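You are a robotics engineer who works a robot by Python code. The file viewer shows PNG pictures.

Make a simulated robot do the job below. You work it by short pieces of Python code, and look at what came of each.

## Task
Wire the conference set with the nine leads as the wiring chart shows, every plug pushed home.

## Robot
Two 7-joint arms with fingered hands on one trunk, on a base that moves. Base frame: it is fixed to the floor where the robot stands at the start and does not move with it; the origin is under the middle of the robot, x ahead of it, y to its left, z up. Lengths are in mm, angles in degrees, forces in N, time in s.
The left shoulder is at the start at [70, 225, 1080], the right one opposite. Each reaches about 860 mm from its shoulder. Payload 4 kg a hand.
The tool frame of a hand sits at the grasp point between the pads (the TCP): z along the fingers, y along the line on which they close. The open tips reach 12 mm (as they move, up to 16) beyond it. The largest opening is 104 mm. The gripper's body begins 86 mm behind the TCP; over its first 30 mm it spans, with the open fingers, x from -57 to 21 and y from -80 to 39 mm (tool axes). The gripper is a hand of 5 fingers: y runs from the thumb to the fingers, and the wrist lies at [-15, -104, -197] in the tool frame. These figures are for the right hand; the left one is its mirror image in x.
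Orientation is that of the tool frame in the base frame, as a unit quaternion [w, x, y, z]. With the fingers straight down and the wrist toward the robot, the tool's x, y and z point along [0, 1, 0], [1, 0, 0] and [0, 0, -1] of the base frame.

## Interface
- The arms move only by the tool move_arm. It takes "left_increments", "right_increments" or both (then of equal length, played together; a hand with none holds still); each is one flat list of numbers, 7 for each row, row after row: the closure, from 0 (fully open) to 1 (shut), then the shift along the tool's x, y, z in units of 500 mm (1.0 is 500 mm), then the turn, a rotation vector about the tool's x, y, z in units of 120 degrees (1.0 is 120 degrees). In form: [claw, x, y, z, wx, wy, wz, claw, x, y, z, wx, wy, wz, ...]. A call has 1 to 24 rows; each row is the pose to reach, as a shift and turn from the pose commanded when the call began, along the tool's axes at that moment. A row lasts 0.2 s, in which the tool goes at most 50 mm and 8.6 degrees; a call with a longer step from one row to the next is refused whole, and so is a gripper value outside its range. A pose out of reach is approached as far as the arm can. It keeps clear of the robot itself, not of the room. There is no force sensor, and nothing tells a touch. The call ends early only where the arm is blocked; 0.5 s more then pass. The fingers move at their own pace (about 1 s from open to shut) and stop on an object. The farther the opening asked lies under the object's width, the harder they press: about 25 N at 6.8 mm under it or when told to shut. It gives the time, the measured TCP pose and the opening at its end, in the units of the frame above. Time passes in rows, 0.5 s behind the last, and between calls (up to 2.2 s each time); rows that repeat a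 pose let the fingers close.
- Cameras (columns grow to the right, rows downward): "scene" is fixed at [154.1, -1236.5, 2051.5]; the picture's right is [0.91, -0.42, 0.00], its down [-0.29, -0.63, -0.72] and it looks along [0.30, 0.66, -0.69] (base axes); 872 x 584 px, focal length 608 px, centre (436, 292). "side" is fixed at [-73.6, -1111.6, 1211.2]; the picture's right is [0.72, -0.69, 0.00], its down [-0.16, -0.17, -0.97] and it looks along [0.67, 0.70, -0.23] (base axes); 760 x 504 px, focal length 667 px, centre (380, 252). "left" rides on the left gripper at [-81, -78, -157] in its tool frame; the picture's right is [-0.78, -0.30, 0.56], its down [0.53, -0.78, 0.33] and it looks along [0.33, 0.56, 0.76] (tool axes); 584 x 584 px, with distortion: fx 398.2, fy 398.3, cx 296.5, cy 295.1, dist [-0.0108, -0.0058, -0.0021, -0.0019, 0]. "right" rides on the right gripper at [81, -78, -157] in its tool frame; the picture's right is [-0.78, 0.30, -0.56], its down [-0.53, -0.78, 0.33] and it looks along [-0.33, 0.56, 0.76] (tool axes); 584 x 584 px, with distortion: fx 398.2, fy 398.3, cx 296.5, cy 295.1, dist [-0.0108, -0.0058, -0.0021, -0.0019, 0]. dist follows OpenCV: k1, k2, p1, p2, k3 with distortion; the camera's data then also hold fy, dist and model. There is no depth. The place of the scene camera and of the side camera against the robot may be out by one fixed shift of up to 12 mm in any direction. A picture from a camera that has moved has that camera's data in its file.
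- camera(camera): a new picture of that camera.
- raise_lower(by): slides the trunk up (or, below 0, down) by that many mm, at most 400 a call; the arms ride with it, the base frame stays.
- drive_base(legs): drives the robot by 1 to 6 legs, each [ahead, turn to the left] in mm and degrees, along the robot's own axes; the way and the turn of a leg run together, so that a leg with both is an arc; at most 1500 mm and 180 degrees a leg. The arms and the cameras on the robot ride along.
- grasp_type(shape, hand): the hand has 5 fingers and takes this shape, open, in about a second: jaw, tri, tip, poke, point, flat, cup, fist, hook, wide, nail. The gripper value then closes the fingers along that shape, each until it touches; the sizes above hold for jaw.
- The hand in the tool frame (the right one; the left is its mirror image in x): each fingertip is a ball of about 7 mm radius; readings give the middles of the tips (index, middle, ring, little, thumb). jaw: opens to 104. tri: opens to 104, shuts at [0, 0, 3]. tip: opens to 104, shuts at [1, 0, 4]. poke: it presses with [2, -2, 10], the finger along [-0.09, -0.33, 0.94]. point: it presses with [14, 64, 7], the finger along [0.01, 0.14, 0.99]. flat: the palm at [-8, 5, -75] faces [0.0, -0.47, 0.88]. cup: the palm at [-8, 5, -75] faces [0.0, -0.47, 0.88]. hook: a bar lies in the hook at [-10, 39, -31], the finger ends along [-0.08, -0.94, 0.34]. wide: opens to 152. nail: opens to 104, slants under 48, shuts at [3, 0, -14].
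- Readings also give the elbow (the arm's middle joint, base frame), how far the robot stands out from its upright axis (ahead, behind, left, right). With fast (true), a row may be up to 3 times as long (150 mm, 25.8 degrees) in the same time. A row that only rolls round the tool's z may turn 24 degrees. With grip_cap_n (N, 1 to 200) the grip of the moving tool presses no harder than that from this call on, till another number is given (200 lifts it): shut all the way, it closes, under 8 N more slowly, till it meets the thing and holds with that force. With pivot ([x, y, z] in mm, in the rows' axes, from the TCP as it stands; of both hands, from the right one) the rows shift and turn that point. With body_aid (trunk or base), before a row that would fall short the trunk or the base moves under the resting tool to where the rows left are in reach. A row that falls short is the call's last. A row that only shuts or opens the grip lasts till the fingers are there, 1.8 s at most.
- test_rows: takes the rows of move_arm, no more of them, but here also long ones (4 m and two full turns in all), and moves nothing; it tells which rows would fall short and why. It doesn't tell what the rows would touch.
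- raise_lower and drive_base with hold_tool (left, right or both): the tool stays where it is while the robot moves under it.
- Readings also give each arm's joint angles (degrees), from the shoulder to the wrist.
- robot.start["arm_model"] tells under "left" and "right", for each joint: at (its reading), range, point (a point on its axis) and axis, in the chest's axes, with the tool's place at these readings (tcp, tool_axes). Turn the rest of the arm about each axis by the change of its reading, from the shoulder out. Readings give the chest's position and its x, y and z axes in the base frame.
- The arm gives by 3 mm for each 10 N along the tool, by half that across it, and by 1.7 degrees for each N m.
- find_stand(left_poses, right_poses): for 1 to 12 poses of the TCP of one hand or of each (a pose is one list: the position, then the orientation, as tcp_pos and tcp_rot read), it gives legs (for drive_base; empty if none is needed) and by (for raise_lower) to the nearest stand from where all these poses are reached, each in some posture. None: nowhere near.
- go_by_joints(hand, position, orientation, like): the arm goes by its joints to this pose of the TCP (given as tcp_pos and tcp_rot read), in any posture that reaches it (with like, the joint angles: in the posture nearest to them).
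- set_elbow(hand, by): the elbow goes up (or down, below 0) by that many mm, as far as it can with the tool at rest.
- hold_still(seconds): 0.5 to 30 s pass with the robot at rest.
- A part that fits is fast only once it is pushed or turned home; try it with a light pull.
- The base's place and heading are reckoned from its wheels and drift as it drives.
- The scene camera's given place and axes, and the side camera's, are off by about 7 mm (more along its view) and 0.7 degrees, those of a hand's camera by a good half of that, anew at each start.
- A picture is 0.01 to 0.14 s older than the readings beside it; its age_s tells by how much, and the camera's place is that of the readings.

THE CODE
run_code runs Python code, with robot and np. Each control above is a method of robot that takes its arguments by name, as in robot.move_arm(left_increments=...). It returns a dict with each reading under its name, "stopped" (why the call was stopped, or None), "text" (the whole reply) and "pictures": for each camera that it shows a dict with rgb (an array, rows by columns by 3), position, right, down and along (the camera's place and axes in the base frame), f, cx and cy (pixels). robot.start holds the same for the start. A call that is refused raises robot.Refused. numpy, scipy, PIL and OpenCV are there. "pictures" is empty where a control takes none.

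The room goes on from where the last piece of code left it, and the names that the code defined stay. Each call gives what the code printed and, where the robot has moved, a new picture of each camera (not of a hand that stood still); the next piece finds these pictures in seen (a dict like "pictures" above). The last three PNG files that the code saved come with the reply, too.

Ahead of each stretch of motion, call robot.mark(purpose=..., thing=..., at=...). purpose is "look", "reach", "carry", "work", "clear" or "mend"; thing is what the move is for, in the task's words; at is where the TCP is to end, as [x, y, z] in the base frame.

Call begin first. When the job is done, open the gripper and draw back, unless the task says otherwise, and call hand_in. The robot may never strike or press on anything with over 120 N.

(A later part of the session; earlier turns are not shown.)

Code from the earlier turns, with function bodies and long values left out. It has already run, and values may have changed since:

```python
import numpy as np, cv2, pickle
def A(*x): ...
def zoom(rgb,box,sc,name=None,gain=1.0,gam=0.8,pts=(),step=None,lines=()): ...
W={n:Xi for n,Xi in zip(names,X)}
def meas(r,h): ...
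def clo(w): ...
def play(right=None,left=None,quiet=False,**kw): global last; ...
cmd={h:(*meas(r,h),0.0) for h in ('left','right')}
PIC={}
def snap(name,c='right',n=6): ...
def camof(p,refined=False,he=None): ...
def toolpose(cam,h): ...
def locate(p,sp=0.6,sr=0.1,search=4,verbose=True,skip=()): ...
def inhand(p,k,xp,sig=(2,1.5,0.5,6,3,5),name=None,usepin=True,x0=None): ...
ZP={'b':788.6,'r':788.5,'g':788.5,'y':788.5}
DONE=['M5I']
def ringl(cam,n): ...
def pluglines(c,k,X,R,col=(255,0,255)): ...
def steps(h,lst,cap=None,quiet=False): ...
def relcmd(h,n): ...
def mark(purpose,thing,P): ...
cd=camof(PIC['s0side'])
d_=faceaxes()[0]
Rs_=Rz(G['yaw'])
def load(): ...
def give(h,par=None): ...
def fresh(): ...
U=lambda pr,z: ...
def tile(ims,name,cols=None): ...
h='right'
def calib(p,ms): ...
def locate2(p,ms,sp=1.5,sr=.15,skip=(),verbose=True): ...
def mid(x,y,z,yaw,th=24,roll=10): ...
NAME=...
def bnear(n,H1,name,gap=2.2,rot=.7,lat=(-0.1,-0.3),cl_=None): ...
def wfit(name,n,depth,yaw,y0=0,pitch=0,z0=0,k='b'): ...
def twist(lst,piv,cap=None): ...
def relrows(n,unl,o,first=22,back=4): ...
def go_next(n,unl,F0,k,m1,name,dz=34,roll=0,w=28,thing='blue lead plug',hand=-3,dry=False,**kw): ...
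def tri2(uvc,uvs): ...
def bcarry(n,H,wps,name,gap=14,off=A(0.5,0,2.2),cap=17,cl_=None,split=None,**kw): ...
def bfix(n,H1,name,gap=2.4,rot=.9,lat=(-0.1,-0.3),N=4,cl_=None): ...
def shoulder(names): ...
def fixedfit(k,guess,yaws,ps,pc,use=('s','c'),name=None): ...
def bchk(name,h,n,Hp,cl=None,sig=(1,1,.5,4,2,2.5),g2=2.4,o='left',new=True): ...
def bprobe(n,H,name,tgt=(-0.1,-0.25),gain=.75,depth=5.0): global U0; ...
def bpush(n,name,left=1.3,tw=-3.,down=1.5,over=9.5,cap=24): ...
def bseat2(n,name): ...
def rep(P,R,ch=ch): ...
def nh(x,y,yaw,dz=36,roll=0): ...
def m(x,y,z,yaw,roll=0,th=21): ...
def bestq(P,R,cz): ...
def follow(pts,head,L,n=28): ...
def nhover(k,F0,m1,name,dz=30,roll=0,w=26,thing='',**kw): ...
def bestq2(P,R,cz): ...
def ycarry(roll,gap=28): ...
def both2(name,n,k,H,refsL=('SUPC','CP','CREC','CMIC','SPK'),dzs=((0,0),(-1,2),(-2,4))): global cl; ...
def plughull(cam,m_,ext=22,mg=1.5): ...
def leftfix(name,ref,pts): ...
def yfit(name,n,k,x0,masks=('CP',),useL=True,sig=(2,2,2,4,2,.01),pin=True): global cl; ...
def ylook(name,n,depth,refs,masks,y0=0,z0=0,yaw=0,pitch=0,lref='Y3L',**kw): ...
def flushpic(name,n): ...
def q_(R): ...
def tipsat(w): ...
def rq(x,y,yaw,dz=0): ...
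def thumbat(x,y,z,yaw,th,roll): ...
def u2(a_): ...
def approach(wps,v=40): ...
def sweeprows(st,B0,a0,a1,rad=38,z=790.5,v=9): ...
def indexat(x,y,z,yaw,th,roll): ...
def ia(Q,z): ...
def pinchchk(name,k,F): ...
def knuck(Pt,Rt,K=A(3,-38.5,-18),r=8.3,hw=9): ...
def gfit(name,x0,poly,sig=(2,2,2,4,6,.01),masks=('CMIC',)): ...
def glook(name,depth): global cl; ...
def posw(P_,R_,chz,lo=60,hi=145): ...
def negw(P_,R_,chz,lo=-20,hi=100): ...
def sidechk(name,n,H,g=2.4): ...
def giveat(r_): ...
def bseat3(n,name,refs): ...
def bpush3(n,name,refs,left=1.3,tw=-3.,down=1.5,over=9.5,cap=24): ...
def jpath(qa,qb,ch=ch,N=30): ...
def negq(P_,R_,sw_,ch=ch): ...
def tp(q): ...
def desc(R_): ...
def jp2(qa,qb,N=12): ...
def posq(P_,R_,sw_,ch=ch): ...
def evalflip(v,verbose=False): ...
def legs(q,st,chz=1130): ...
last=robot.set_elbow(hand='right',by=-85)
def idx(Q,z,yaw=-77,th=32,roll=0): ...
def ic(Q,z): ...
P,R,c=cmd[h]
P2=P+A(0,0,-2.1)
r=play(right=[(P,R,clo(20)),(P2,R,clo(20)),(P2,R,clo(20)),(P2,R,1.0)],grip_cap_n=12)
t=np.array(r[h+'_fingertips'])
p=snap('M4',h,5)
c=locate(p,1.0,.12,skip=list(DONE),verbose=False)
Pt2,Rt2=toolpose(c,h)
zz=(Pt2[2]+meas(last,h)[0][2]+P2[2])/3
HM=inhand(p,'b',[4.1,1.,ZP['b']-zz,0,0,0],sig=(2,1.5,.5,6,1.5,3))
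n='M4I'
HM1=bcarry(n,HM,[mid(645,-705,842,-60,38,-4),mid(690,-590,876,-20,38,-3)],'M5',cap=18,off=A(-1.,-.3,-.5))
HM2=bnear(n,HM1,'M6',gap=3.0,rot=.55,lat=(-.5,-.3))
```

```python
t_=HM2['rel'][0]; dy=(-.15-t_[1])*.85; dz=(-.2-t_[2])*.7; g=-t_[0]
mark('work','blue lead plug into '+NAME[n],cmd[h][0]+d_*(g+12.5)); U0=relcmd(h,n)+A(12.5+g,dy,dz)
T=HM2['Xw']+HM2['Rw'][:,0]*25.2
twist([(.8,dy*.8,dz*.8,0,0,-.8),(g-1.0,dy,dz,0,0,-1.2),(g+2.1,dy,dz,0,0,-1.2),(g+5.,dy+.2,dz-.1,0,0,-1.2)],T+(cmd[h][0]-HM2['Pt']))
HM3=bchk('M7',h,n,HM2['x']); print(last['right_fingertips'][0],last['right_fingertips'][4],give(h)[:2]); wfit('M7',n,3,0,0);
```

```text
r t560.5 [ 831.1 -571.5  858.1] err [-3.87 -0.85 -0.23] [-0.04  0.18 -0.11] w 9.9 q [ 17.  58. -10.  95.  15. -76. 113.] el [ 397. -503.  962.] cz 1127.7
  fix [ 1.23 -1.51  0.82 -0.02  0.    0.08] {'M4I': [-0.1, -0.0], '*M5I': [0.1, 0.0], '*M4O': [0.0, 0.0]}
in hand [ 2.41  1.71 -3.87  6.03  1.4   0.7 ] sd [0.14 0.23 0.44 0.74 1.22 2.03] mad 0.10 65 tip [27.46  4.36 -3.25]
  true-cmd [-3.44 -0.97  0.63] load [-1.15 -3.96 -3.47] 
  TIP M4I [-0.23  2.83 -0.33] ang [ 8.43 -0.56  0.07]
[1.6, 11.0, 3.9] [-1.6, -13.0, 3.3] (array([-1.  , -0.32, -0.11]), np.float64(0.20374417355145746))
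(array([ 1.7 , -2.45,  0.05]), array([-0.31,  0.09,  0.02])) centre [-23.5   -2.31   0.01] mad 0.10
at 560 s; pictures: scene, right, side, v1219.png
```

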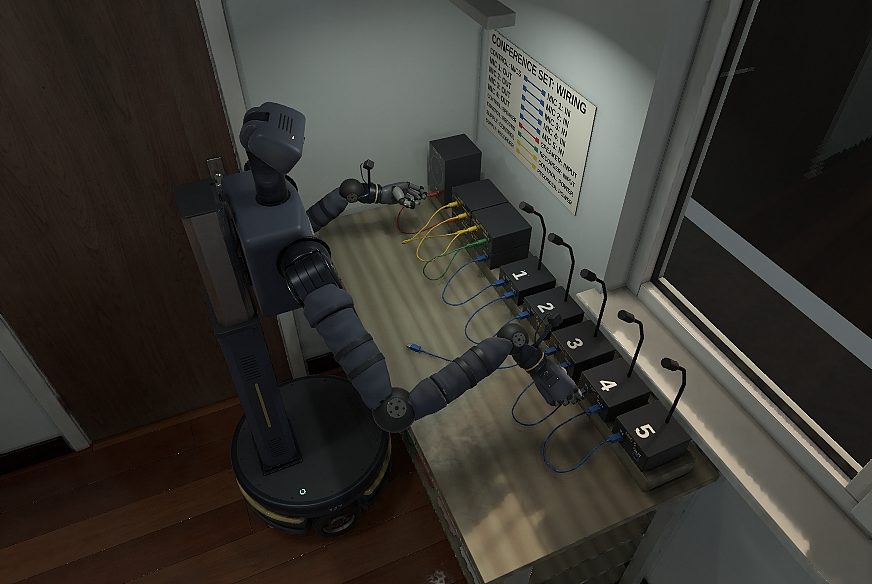

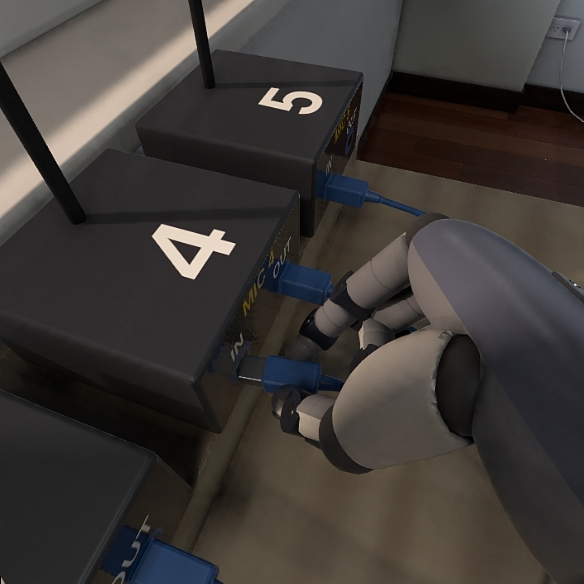

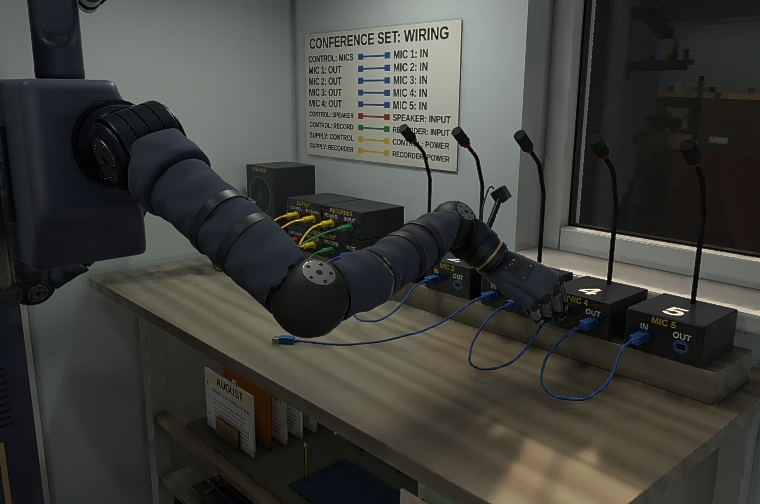

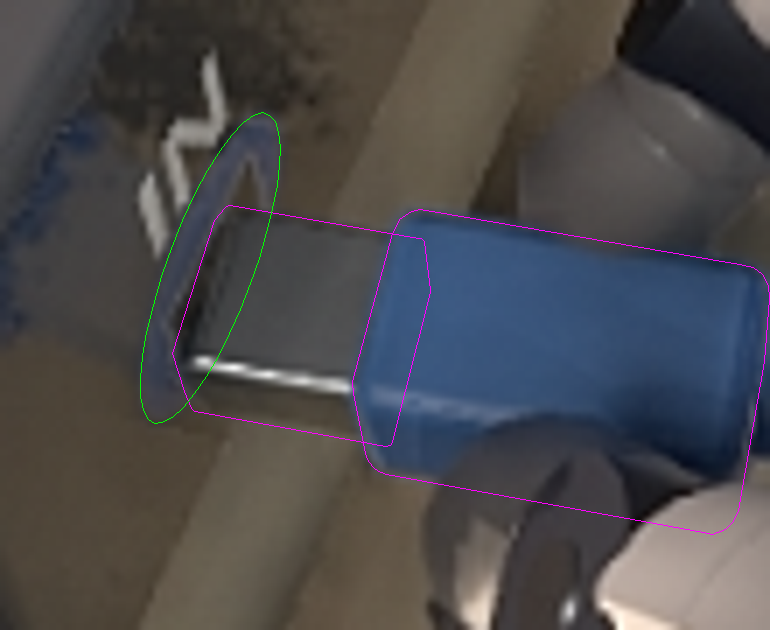

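```python
mark('mend','blue lead plug at MIC 4 IN',cmd[h][0]-d_*7)
twist([(-3.5,0,0,0),(-6.3,0,0,-1.5),(-7.2,0,0,-3.5),(-7.2,0,0,-4)],cmd[h][0]+d_*2)
HM4=bchk('M8',h,n,HM3['x']+A(1,0,0,-3,0,0),sig=(2,1,.5,6,2,2.5)); print(last['right_fingertips'][0],last['right_fingertips'][4])
```

```text
r t561.6 [ 828.  -569.9  858.2] err [ 0.21  0.41 -0.13] [ 0.06  0.04 -0.06] w 8.5 q [ 17.  56. -11.  96.  12. -79. 116.] el [ 401. -497.  954.] cz 1128.4
  fix [ 0.17 -0.81  0.63 -0.04  0.    0.09] {'M4I': [-0.1, -0.0], '*M5I': [0.1, 0.0], '*M4O': [-0.0, -0.0]}
in hand [ 4.79  1.47 -3.72 -4.03  2.38  2.05] sd [0.15 0.24 0.47 0.73 1.29 1.53] mad 0.06 61 tip [29.91 -0.29 -2.67]
  true-cmd [-0.8  -0.36 -0.3 ] load [-2.3   0.05  2.26] 
  TIP M4I [-2.14 -2.98 -0.62] ang [-5.49  0.69  1.16]
[1.6, 11.0, 3.9] [1.1, -13.3, 2.6]
at 562 s; pictures: scene, right, side, v1220.png
```

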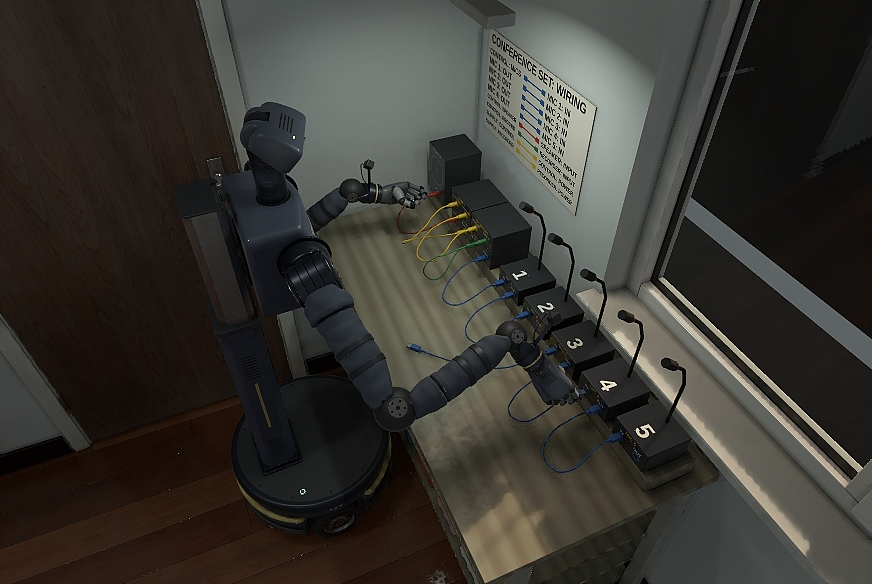

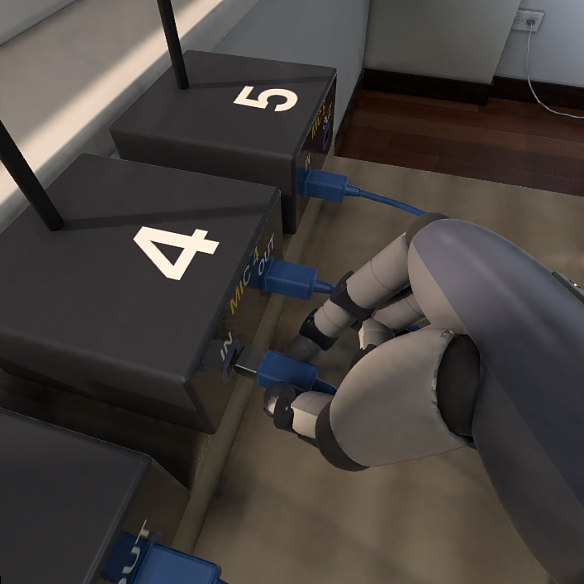

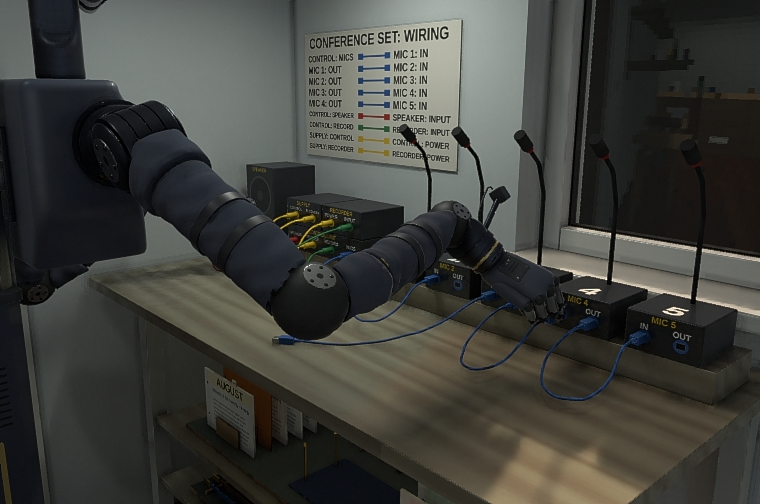

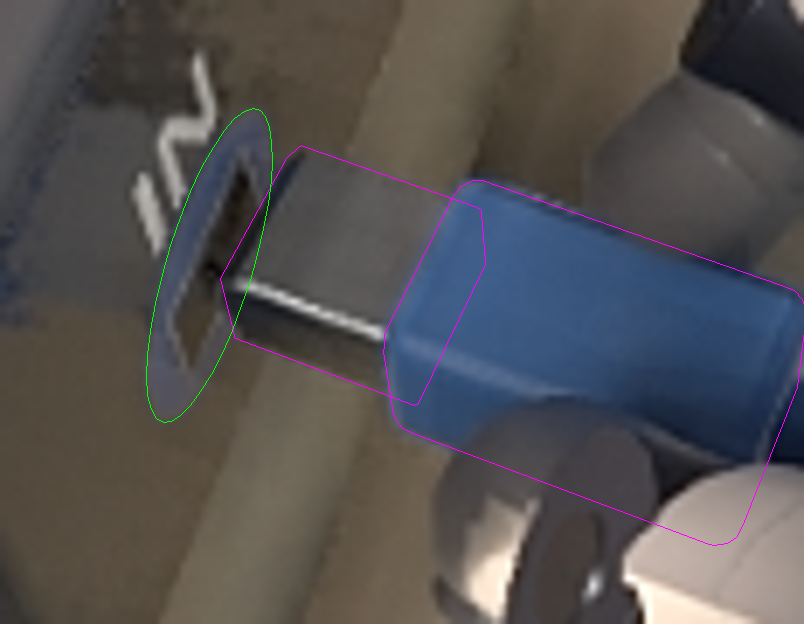

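```python
HM5=bfix(n,HM4,'M9',gap=2.2,rot=.55,lat=(-.7,-1.2),N=4)
pc=sidechk('M9s',n,HM5)
```

```text
r t562.6 [ 827.8 -569.3  857. ] err [ 0.05  0.3  -0.95] [ 0.18 -0.06  0.21] w 10.2 q [ 16.  58. -10.  96.  15. -77. 114.] el [ 396. -500.  963.] cz 1128.4
  fix [ 0.44 -0.61 -0.54  0.01  0.01  0.03] {'M4I': [-0.2, -0.0], 'M5O': [-0.2, -0.1], '*M5I': [0.1, 0.0], '*M4O': [0.1, 0.0]}
in hand [ 4.26  1.71 -3.62 -1.73  2.7   2.41] sd [0.15 0.23 0.45 0.7  1.26 1.6 ] mad 0.05 64 tip [29.43  0.95 -2.43]
  true-cmd [-1.57 -0.45 -0.18] load [-1.15 -1.1  -0.03] 
  TIP M4I [-3.47  0.5  -0.8 ] ang [-0.09  0.68  1.74]
[1.6, 11.0, 3.9] [1.1, -14.3, 3.0]
at 563 s; pictures: scene, right, side, v1221.png, v1222.png
```

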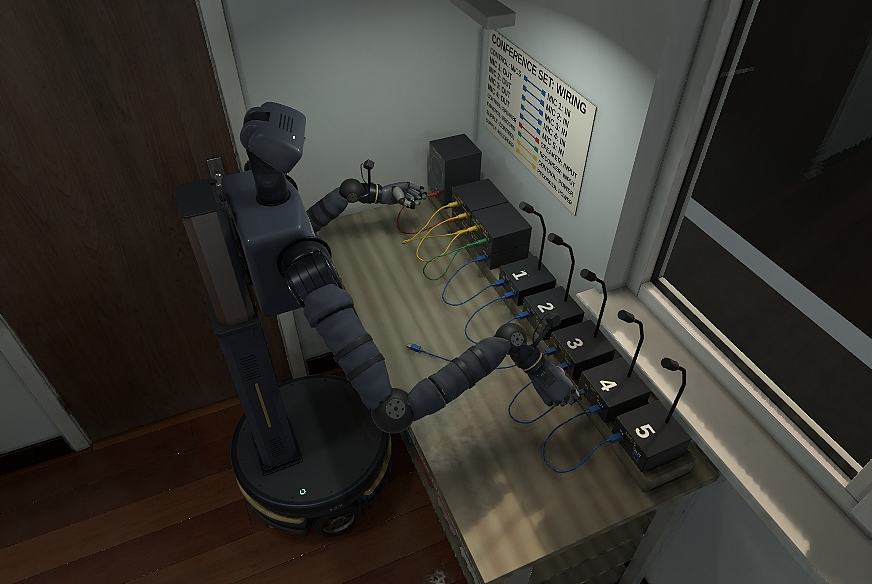

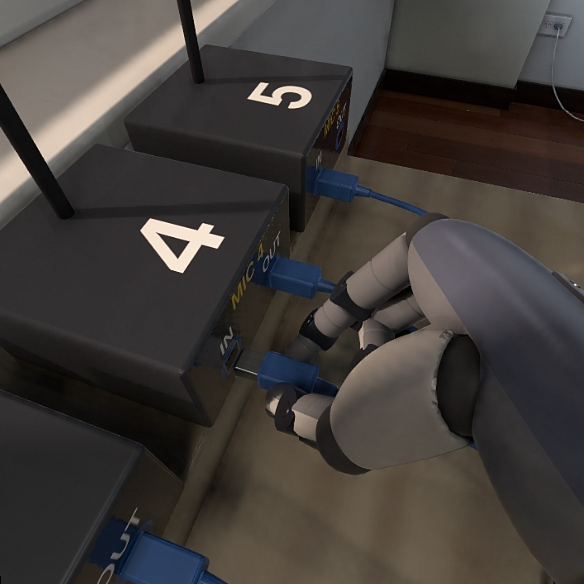

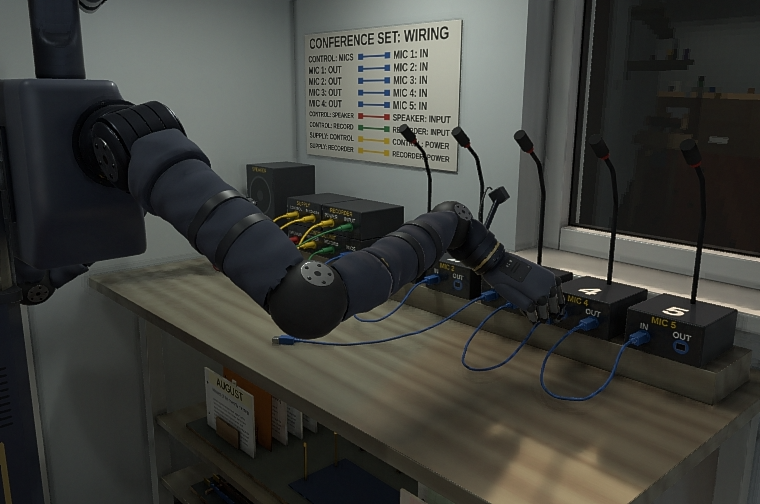

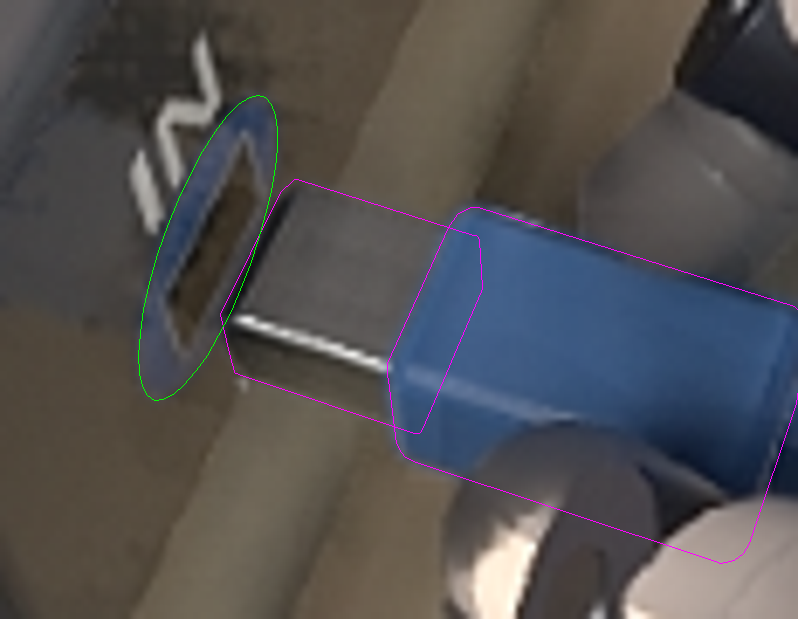

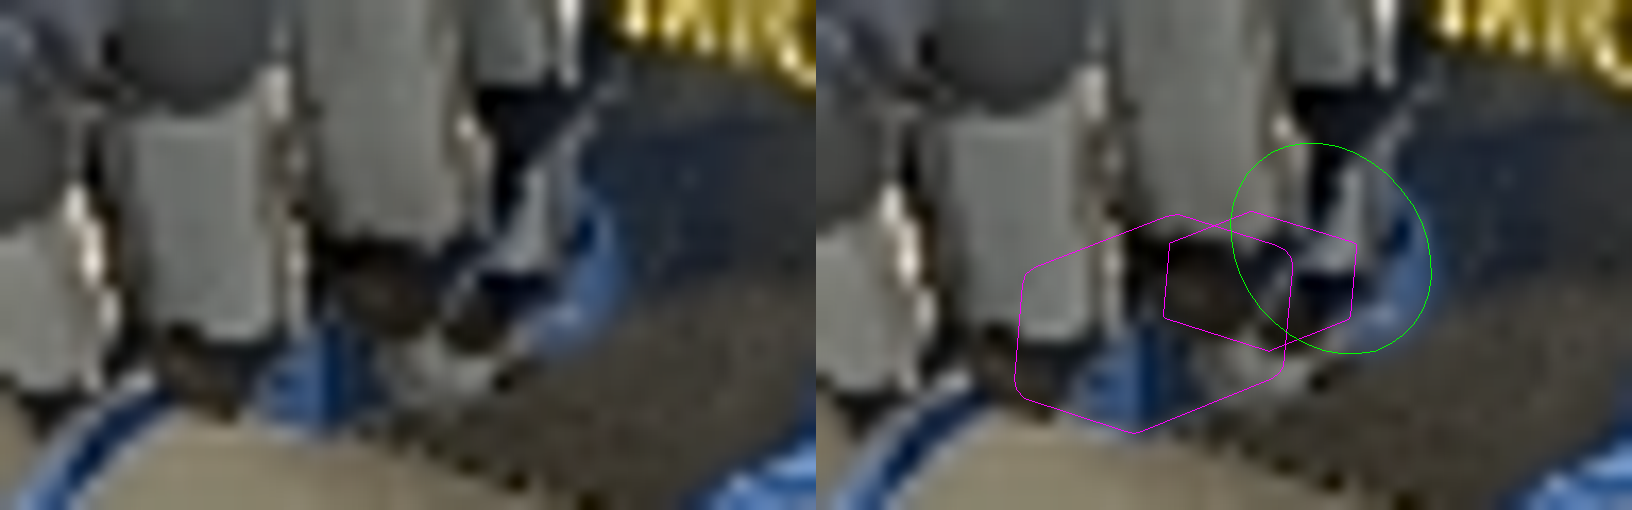

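```python
mark('work','blue lead plug into MIC 4 IN',cmd[h][0]+d_*16)
steps(h,[(1.3,-.8,-.2),(2.5,-1.1,-.3)])
HM6=bchk('M10',h,n,HM5['x']); print(last['right_fingertips'][0],last['right_fingertips'][4])
```

```text
r t563.3 [ 829.6 -571.6  857.4] err [-0.62 -0.83 -0.25] [ 0.18 -0.06  0.21] w 10.2 q [ 16.  57. -10.  95.  15. -76. 113.] el [ 397. -502.  961.] cz 1128.4
  fix [ 1.18 -0.17  0.16  0.02  0.01  0.04] {'M4I': [-0.1, -0.2], 'M5O': [-0.1, -0.2], '*M5I': [0.0, 0.0], '*M4O': [0.0, 0.1]}
in hand [ 4.21  1.78 -3.5  -1.52  2.77  2.43] sd [0.15 0.23 0.46 0.71 1.27 1.62] mad 0.06 64 tip [29.38  1.11 -2.28]
  true-cmd [-1.28 -0.63  0.  ] load [-1.73 -0.53  0.54] 
  TIP M4I [-0.73 -0.61 -0.8 ] ang [0.15 0.67 1.77]
[1.6, 11.0, 3.9] [1.1, -14.3, 3.0]
at 563 s; pictures: scene, side, v1223.png
```

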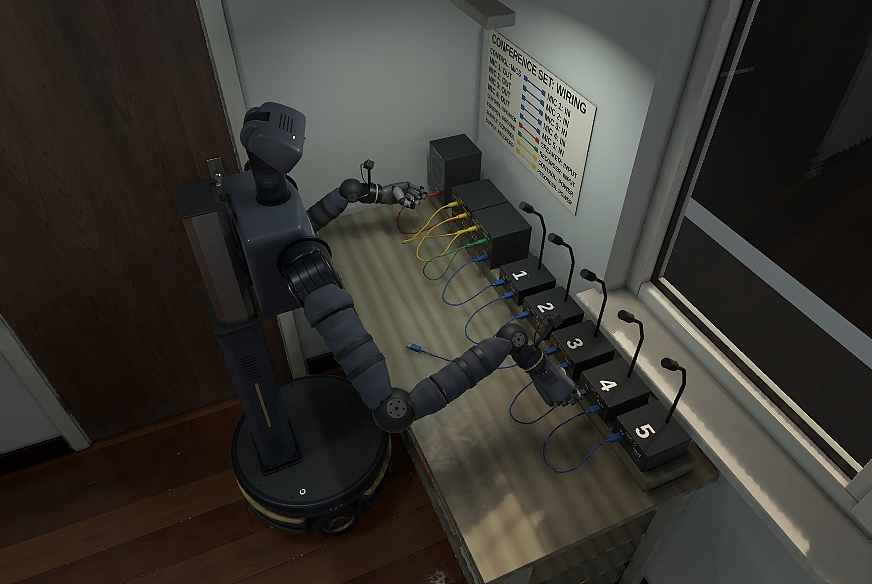

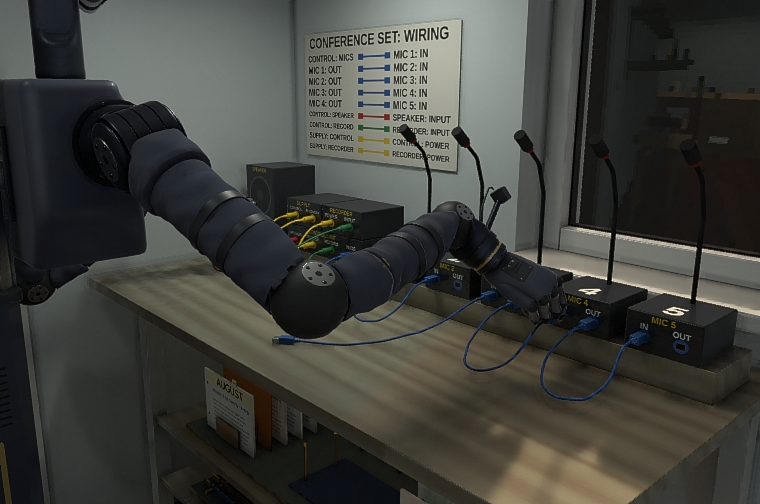

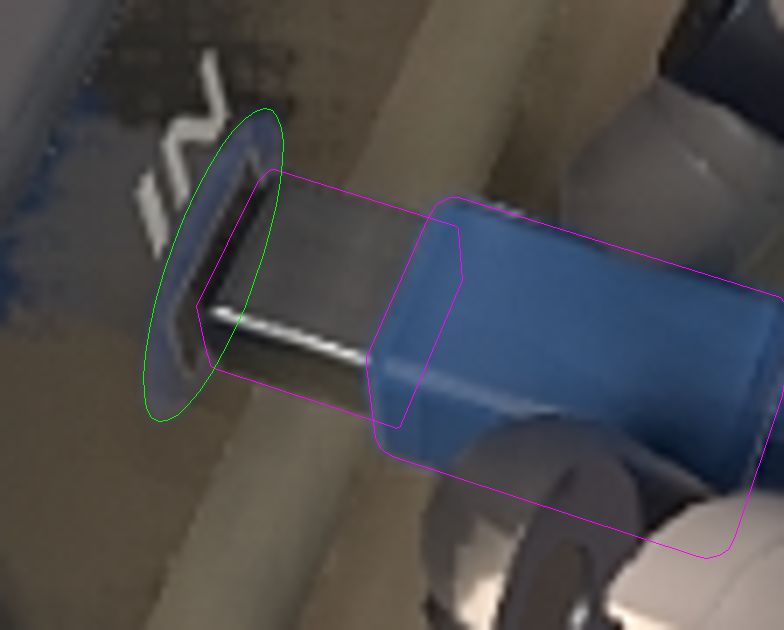

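```python
U0=relcmd(h,n)+A(12.5+.73,0,0)
steps(h,[(1.6,0,0),(3.3,.1,0),(5.0,.3,0)])
HM7=bchk('M11',h,n,HM6['x'],sig=(2,1,.5,6,2,2.5)); print(last['right_fingertips'][0],last['right_fingertips'][4])
```

```text
r t564.4 [ 833.1 -571.5  857.7] err [-2.12 -0.89  0.05] [ 0.22 -0.06  0.1 ] w 8.7 q [ 18.  58. -12.  95.  15. -76. 114.] el [ 402. -503.  964.] cz 1127.1
  fix [-0.74 -0.86  0.32 -0.03  0.    0.05] {'M4I': [-0.1, -0.0], '*M5I': [0.0, 0.0], '*M4O': [0.0, 0.0]}
in hand [ 3.64  1.39 -3.42  1.45  3.68  1.9 ] sd [0.15 0.23 0.45 0.72 1.22 1.73] mad 0.07 63 tip [28.78  2.03 -1.8 ]
  true-cmd [-2.22 -0.55  1.2 ] load [-0.58 -2.25 -1.75] 
  TIP M4I [2.74 0.65 0.93] ang [3.07 1.62 1.44]
[1.6, 11.0, 3.9] [0.0, -13.0, 2.4]
at 565 s; pictures: scene, right, side, v1224.png
```

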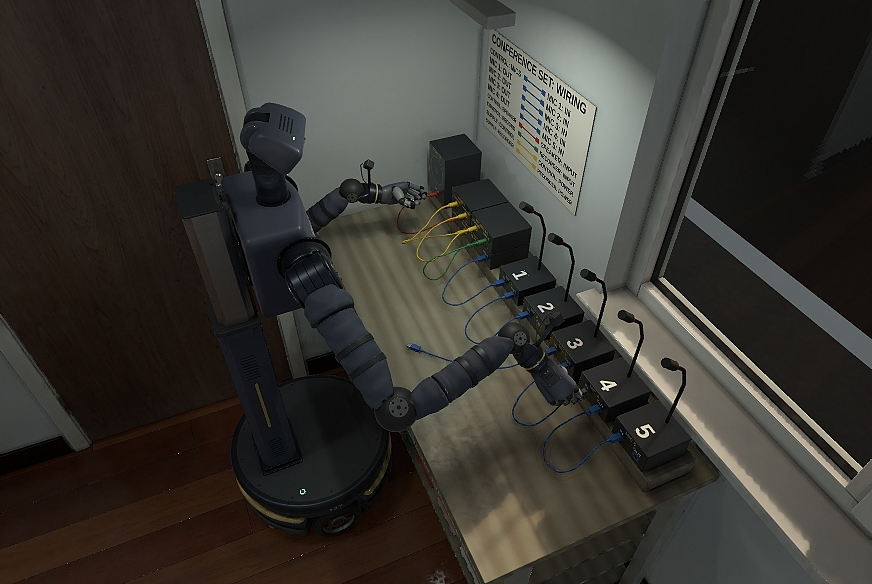

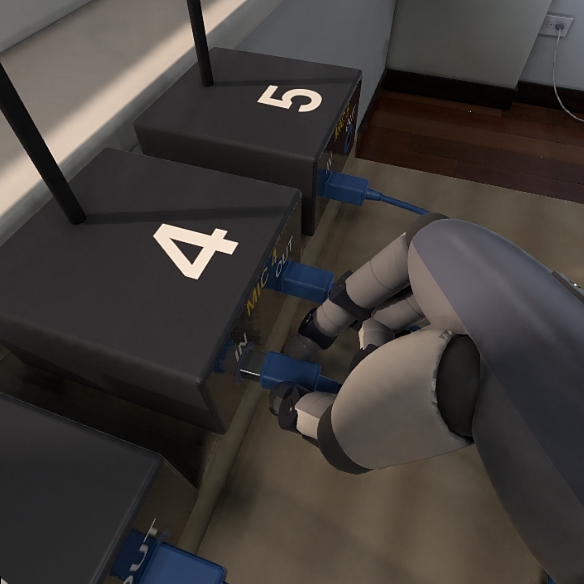

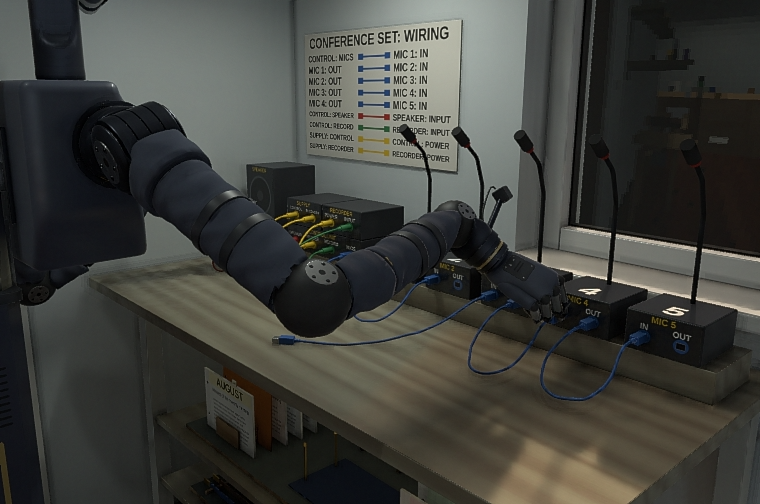

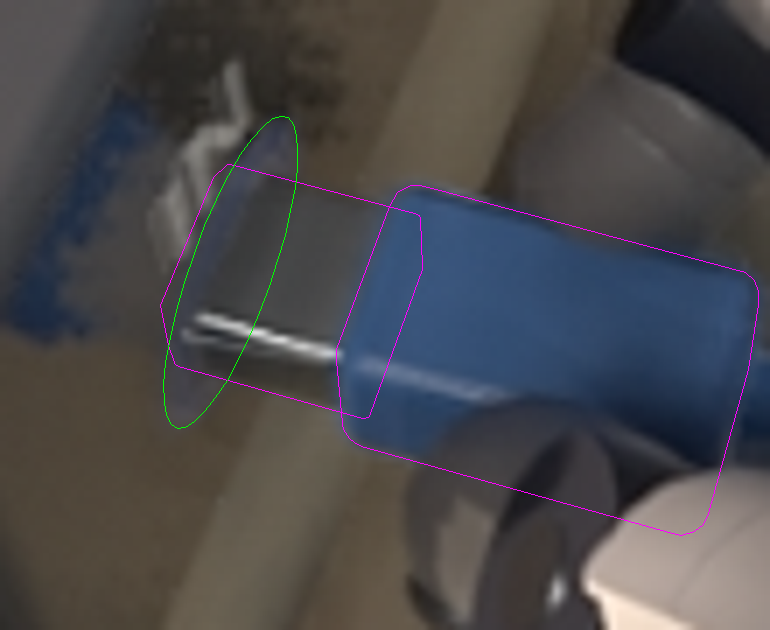

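```python
HM7=bchk('M12',h,n,HM7['x']); wfit('M12',n,2.7,2,0);
```

```text
fix [-0.42  0.31  1.02 -0.05  0.   -0.05] {'M4I': [-0.1, -0.2], '*M5I': [-0.1, 0.0], '*M4O': [0.2, 0.1]}
in hand [ 3.91  1.9  -3.46 -1.67  4.64  1.28] sd [0.15 0.23 0.47 0.7  1.21 1.55] mad 0.04 63 tip [29.02  1.17 -1.42]
  true-cmd [-1.28  0.01  0.47] load [-0.58 -2.25 -1.75] 
  TIP M4I [3.94 0.39 0.55] ang [0.02 2.55 0.61]
(array([3.7 , 0.3 , 0.31]), array([-0.29,  0.7 ,  0.04])) centre [-21.5    0.43   0.  ] mad 0.04
at 567 s; pictures: v1225.png
```

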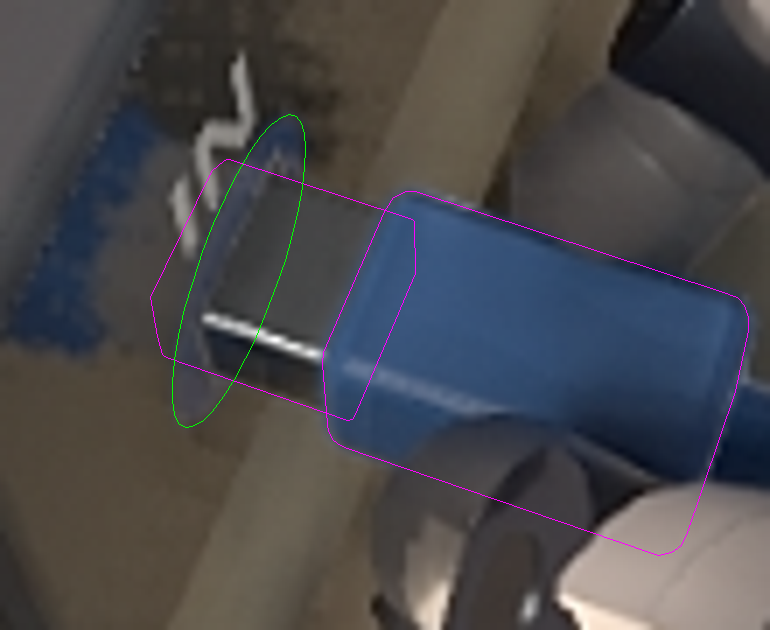

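```python
bpush3(n,'M13',['M3O','M4O','M5I'],left=1.6,tw=-3.,down=.3,over=8.8);
```

```text
r t568.2 [ 845.7 -570.2  860.1] err [-6.6  -0.81  2.75] [-0.06  0.35 -0.49] w 8.0 q [ 24.  54. -14.  91.  12. -80. 114.] el [ 423. -489.  954.] cz 1127.3
  fix [-1.51 -1.04  0.67 -0.05  0.    0.75] {'*M4O': [-0.4, -0.1], '*M5I': [0.5, 0.1]}
  true-cmd [-9.49 -1.42  2.  ] cmd [-6.65  0.1   2.27] U0 [-15.45  -1.9    2.57] load [ -3.73 -14.85  -5.19] pinch [-14.59  -0.78   1.68] [1.6, 11.0, 3.9] [-2.1, -12.2, 2.1]
(array([10.56,  0.06, -0.27]), array([ 2.3 , -0.48, -0.44])) centre [-14.62  -0.95  -0.06] mad 0.06
at 568 s; pictures: scene, right, side, v1226.png
```

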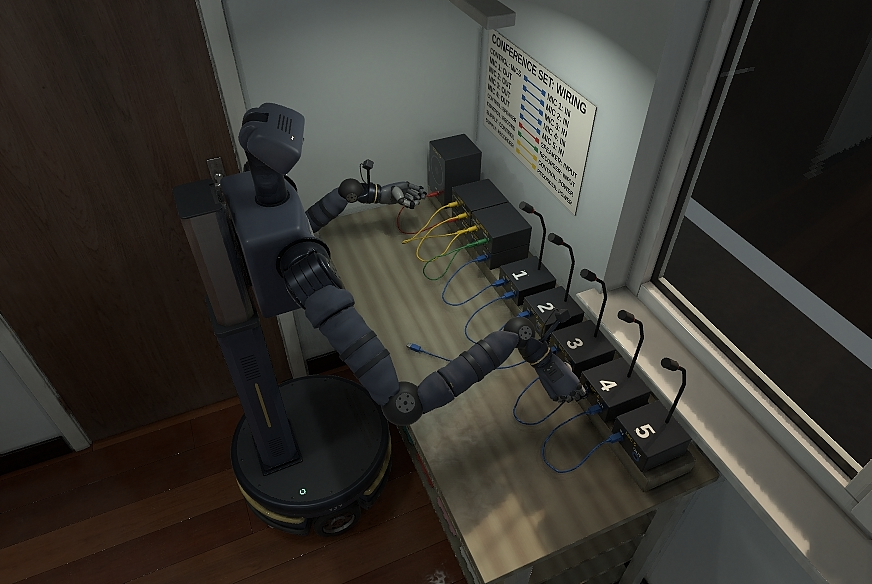

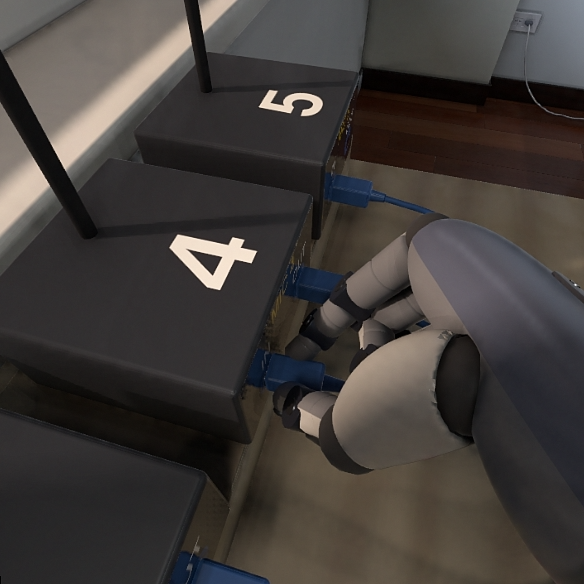

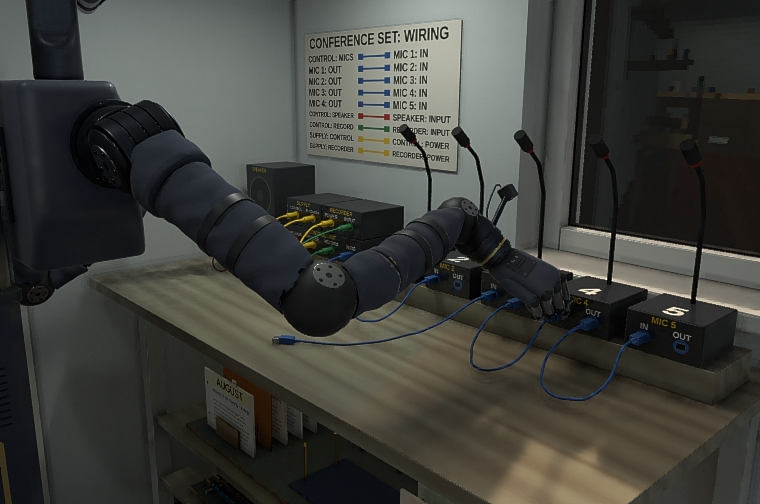

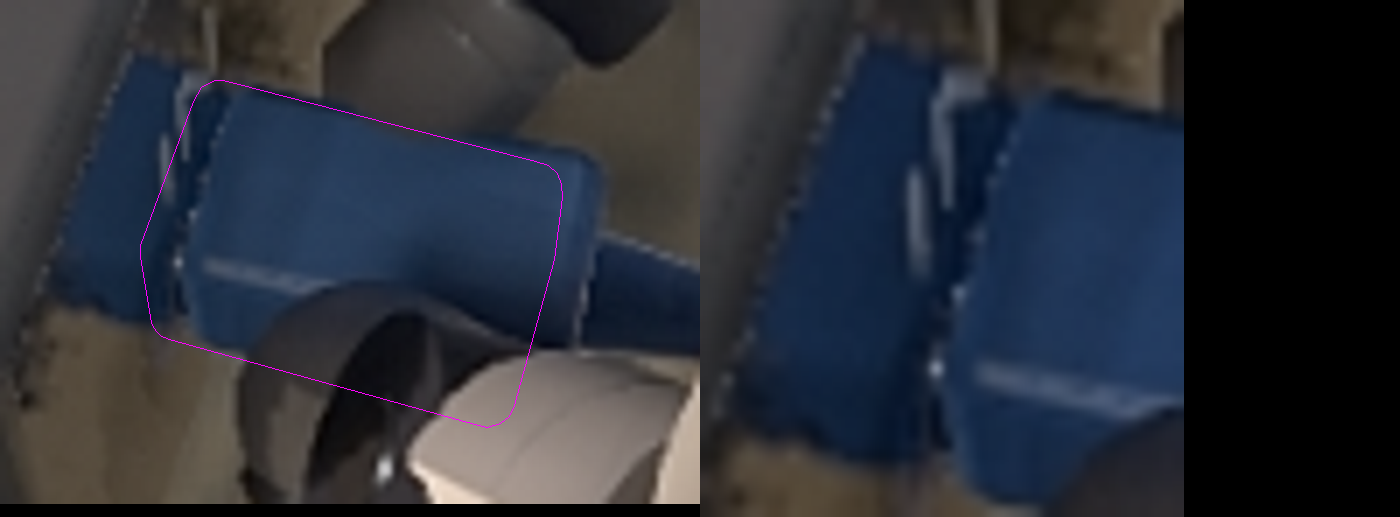

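```python
twist([(.1,.6,0,-1.2),(.7,1.1,0,-2),(1.2,1.2,-.1,-2)],cmd[h][0]+d_*2,cap=25)
bseat3(n,'M14',['M5I']);
```

```text
r t569.2 [ 846.8 -569.9  859.4] err [-6.73 -1.74  2.15] [ 0.09  0.44 -0.38] w 7.9 q [ 25.  53. -15.  91.  10. -82. 115.] el [ 428. -485.  950.] cz 1127.3
  fix [ 0.92 -0.47  0.66 -0.02  0.    0.02] {'*M5I': [0.0, 0.0]}
  true-cmd [-8.33 -0.94  3.04] cmd [-5.45  1.37  2.17] U0 [-15.45  -1.9    2.57] load [ -4.02 -16.57   0.54] pinch [-12.21   0.9    2.62] [1.6, 11.0, 3.9] [-2.1, -12.2, 2.1]
(array([12.26,  0.69,  0.21]), array([0.66, 0.29, 0.25])) centre [-12.94   0.4    0.08] mad 0.06
at 569 s; pictures: scene, side, v1227.png
```

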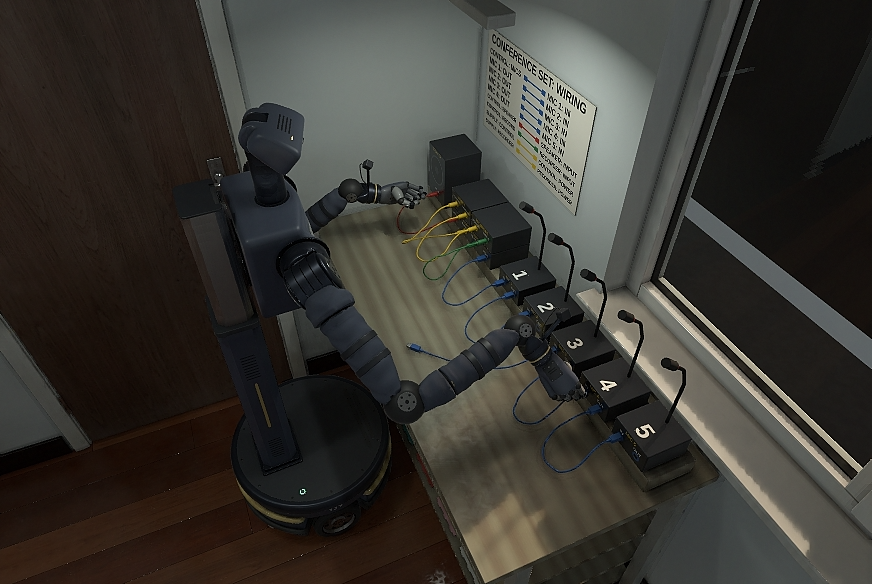

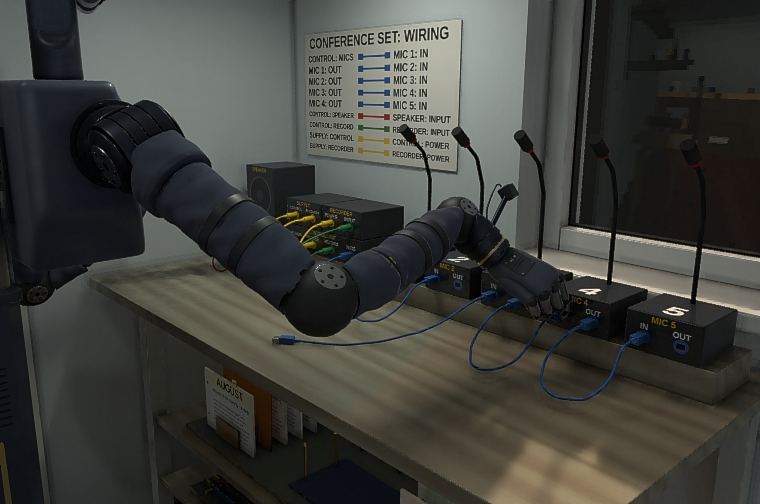

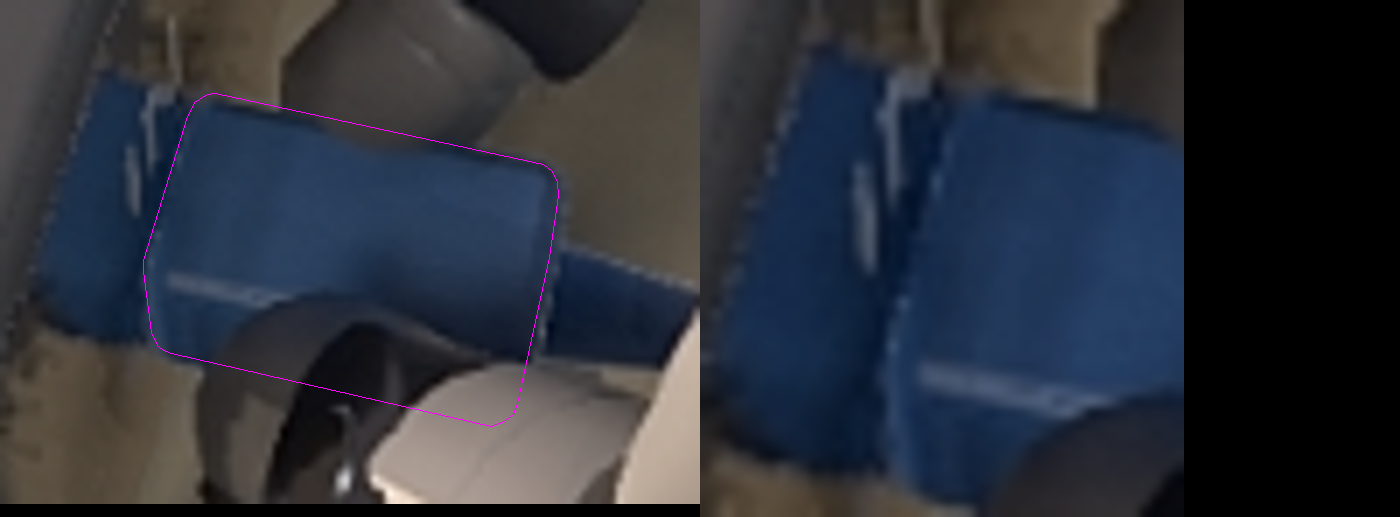

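```python
DONE.append('M4I')
p=snap('M15',h,14); cam=locate2(p,['M5I'],skip=[n]); ims=[]
for nm,m_,sc in (('M15','M5I',15),('M5','M5I',15),('L8','M5I',20),('L8','M4O',15),('M5','M4O',11),('L3','M4O',15)):
    c_=camof(PIC[nm],True); c0=c_.proj(W[m_]-d_*7); hw=290/sc; ims.append(zoom(PIC[nm]['rgb'],(c0[0]-hw,c0[1]-hw*.8,c0[0]+hw,c0[1]+hw*.8),sc,None,2.4))
tile(ims,fresh(),cols=3)
ps=snap('Ms','side',16); ims=[]
for m_ in ('M4O','M5I'):
    c0=cd.proj(W[m_]-d_*10); bx=(*(c0-A(17,12)),*(c0+A(17,12))); ims+=[zoom(ps['rgb'],bx,22,None,2.,lines=pluglines(cd,'b',W[m_]-d_*12.7,Rs_)[:1]+[(ringl(cd,m_),(0,255,0))])]
tile(ims,fresh())
```

```text
fix [ 0.93 -0.47  0.65 -0.02  0.    0.02] {'*M5I': [0.0, 0.0]}
at 569 s; pictures: v1228.png, v1229.png
```

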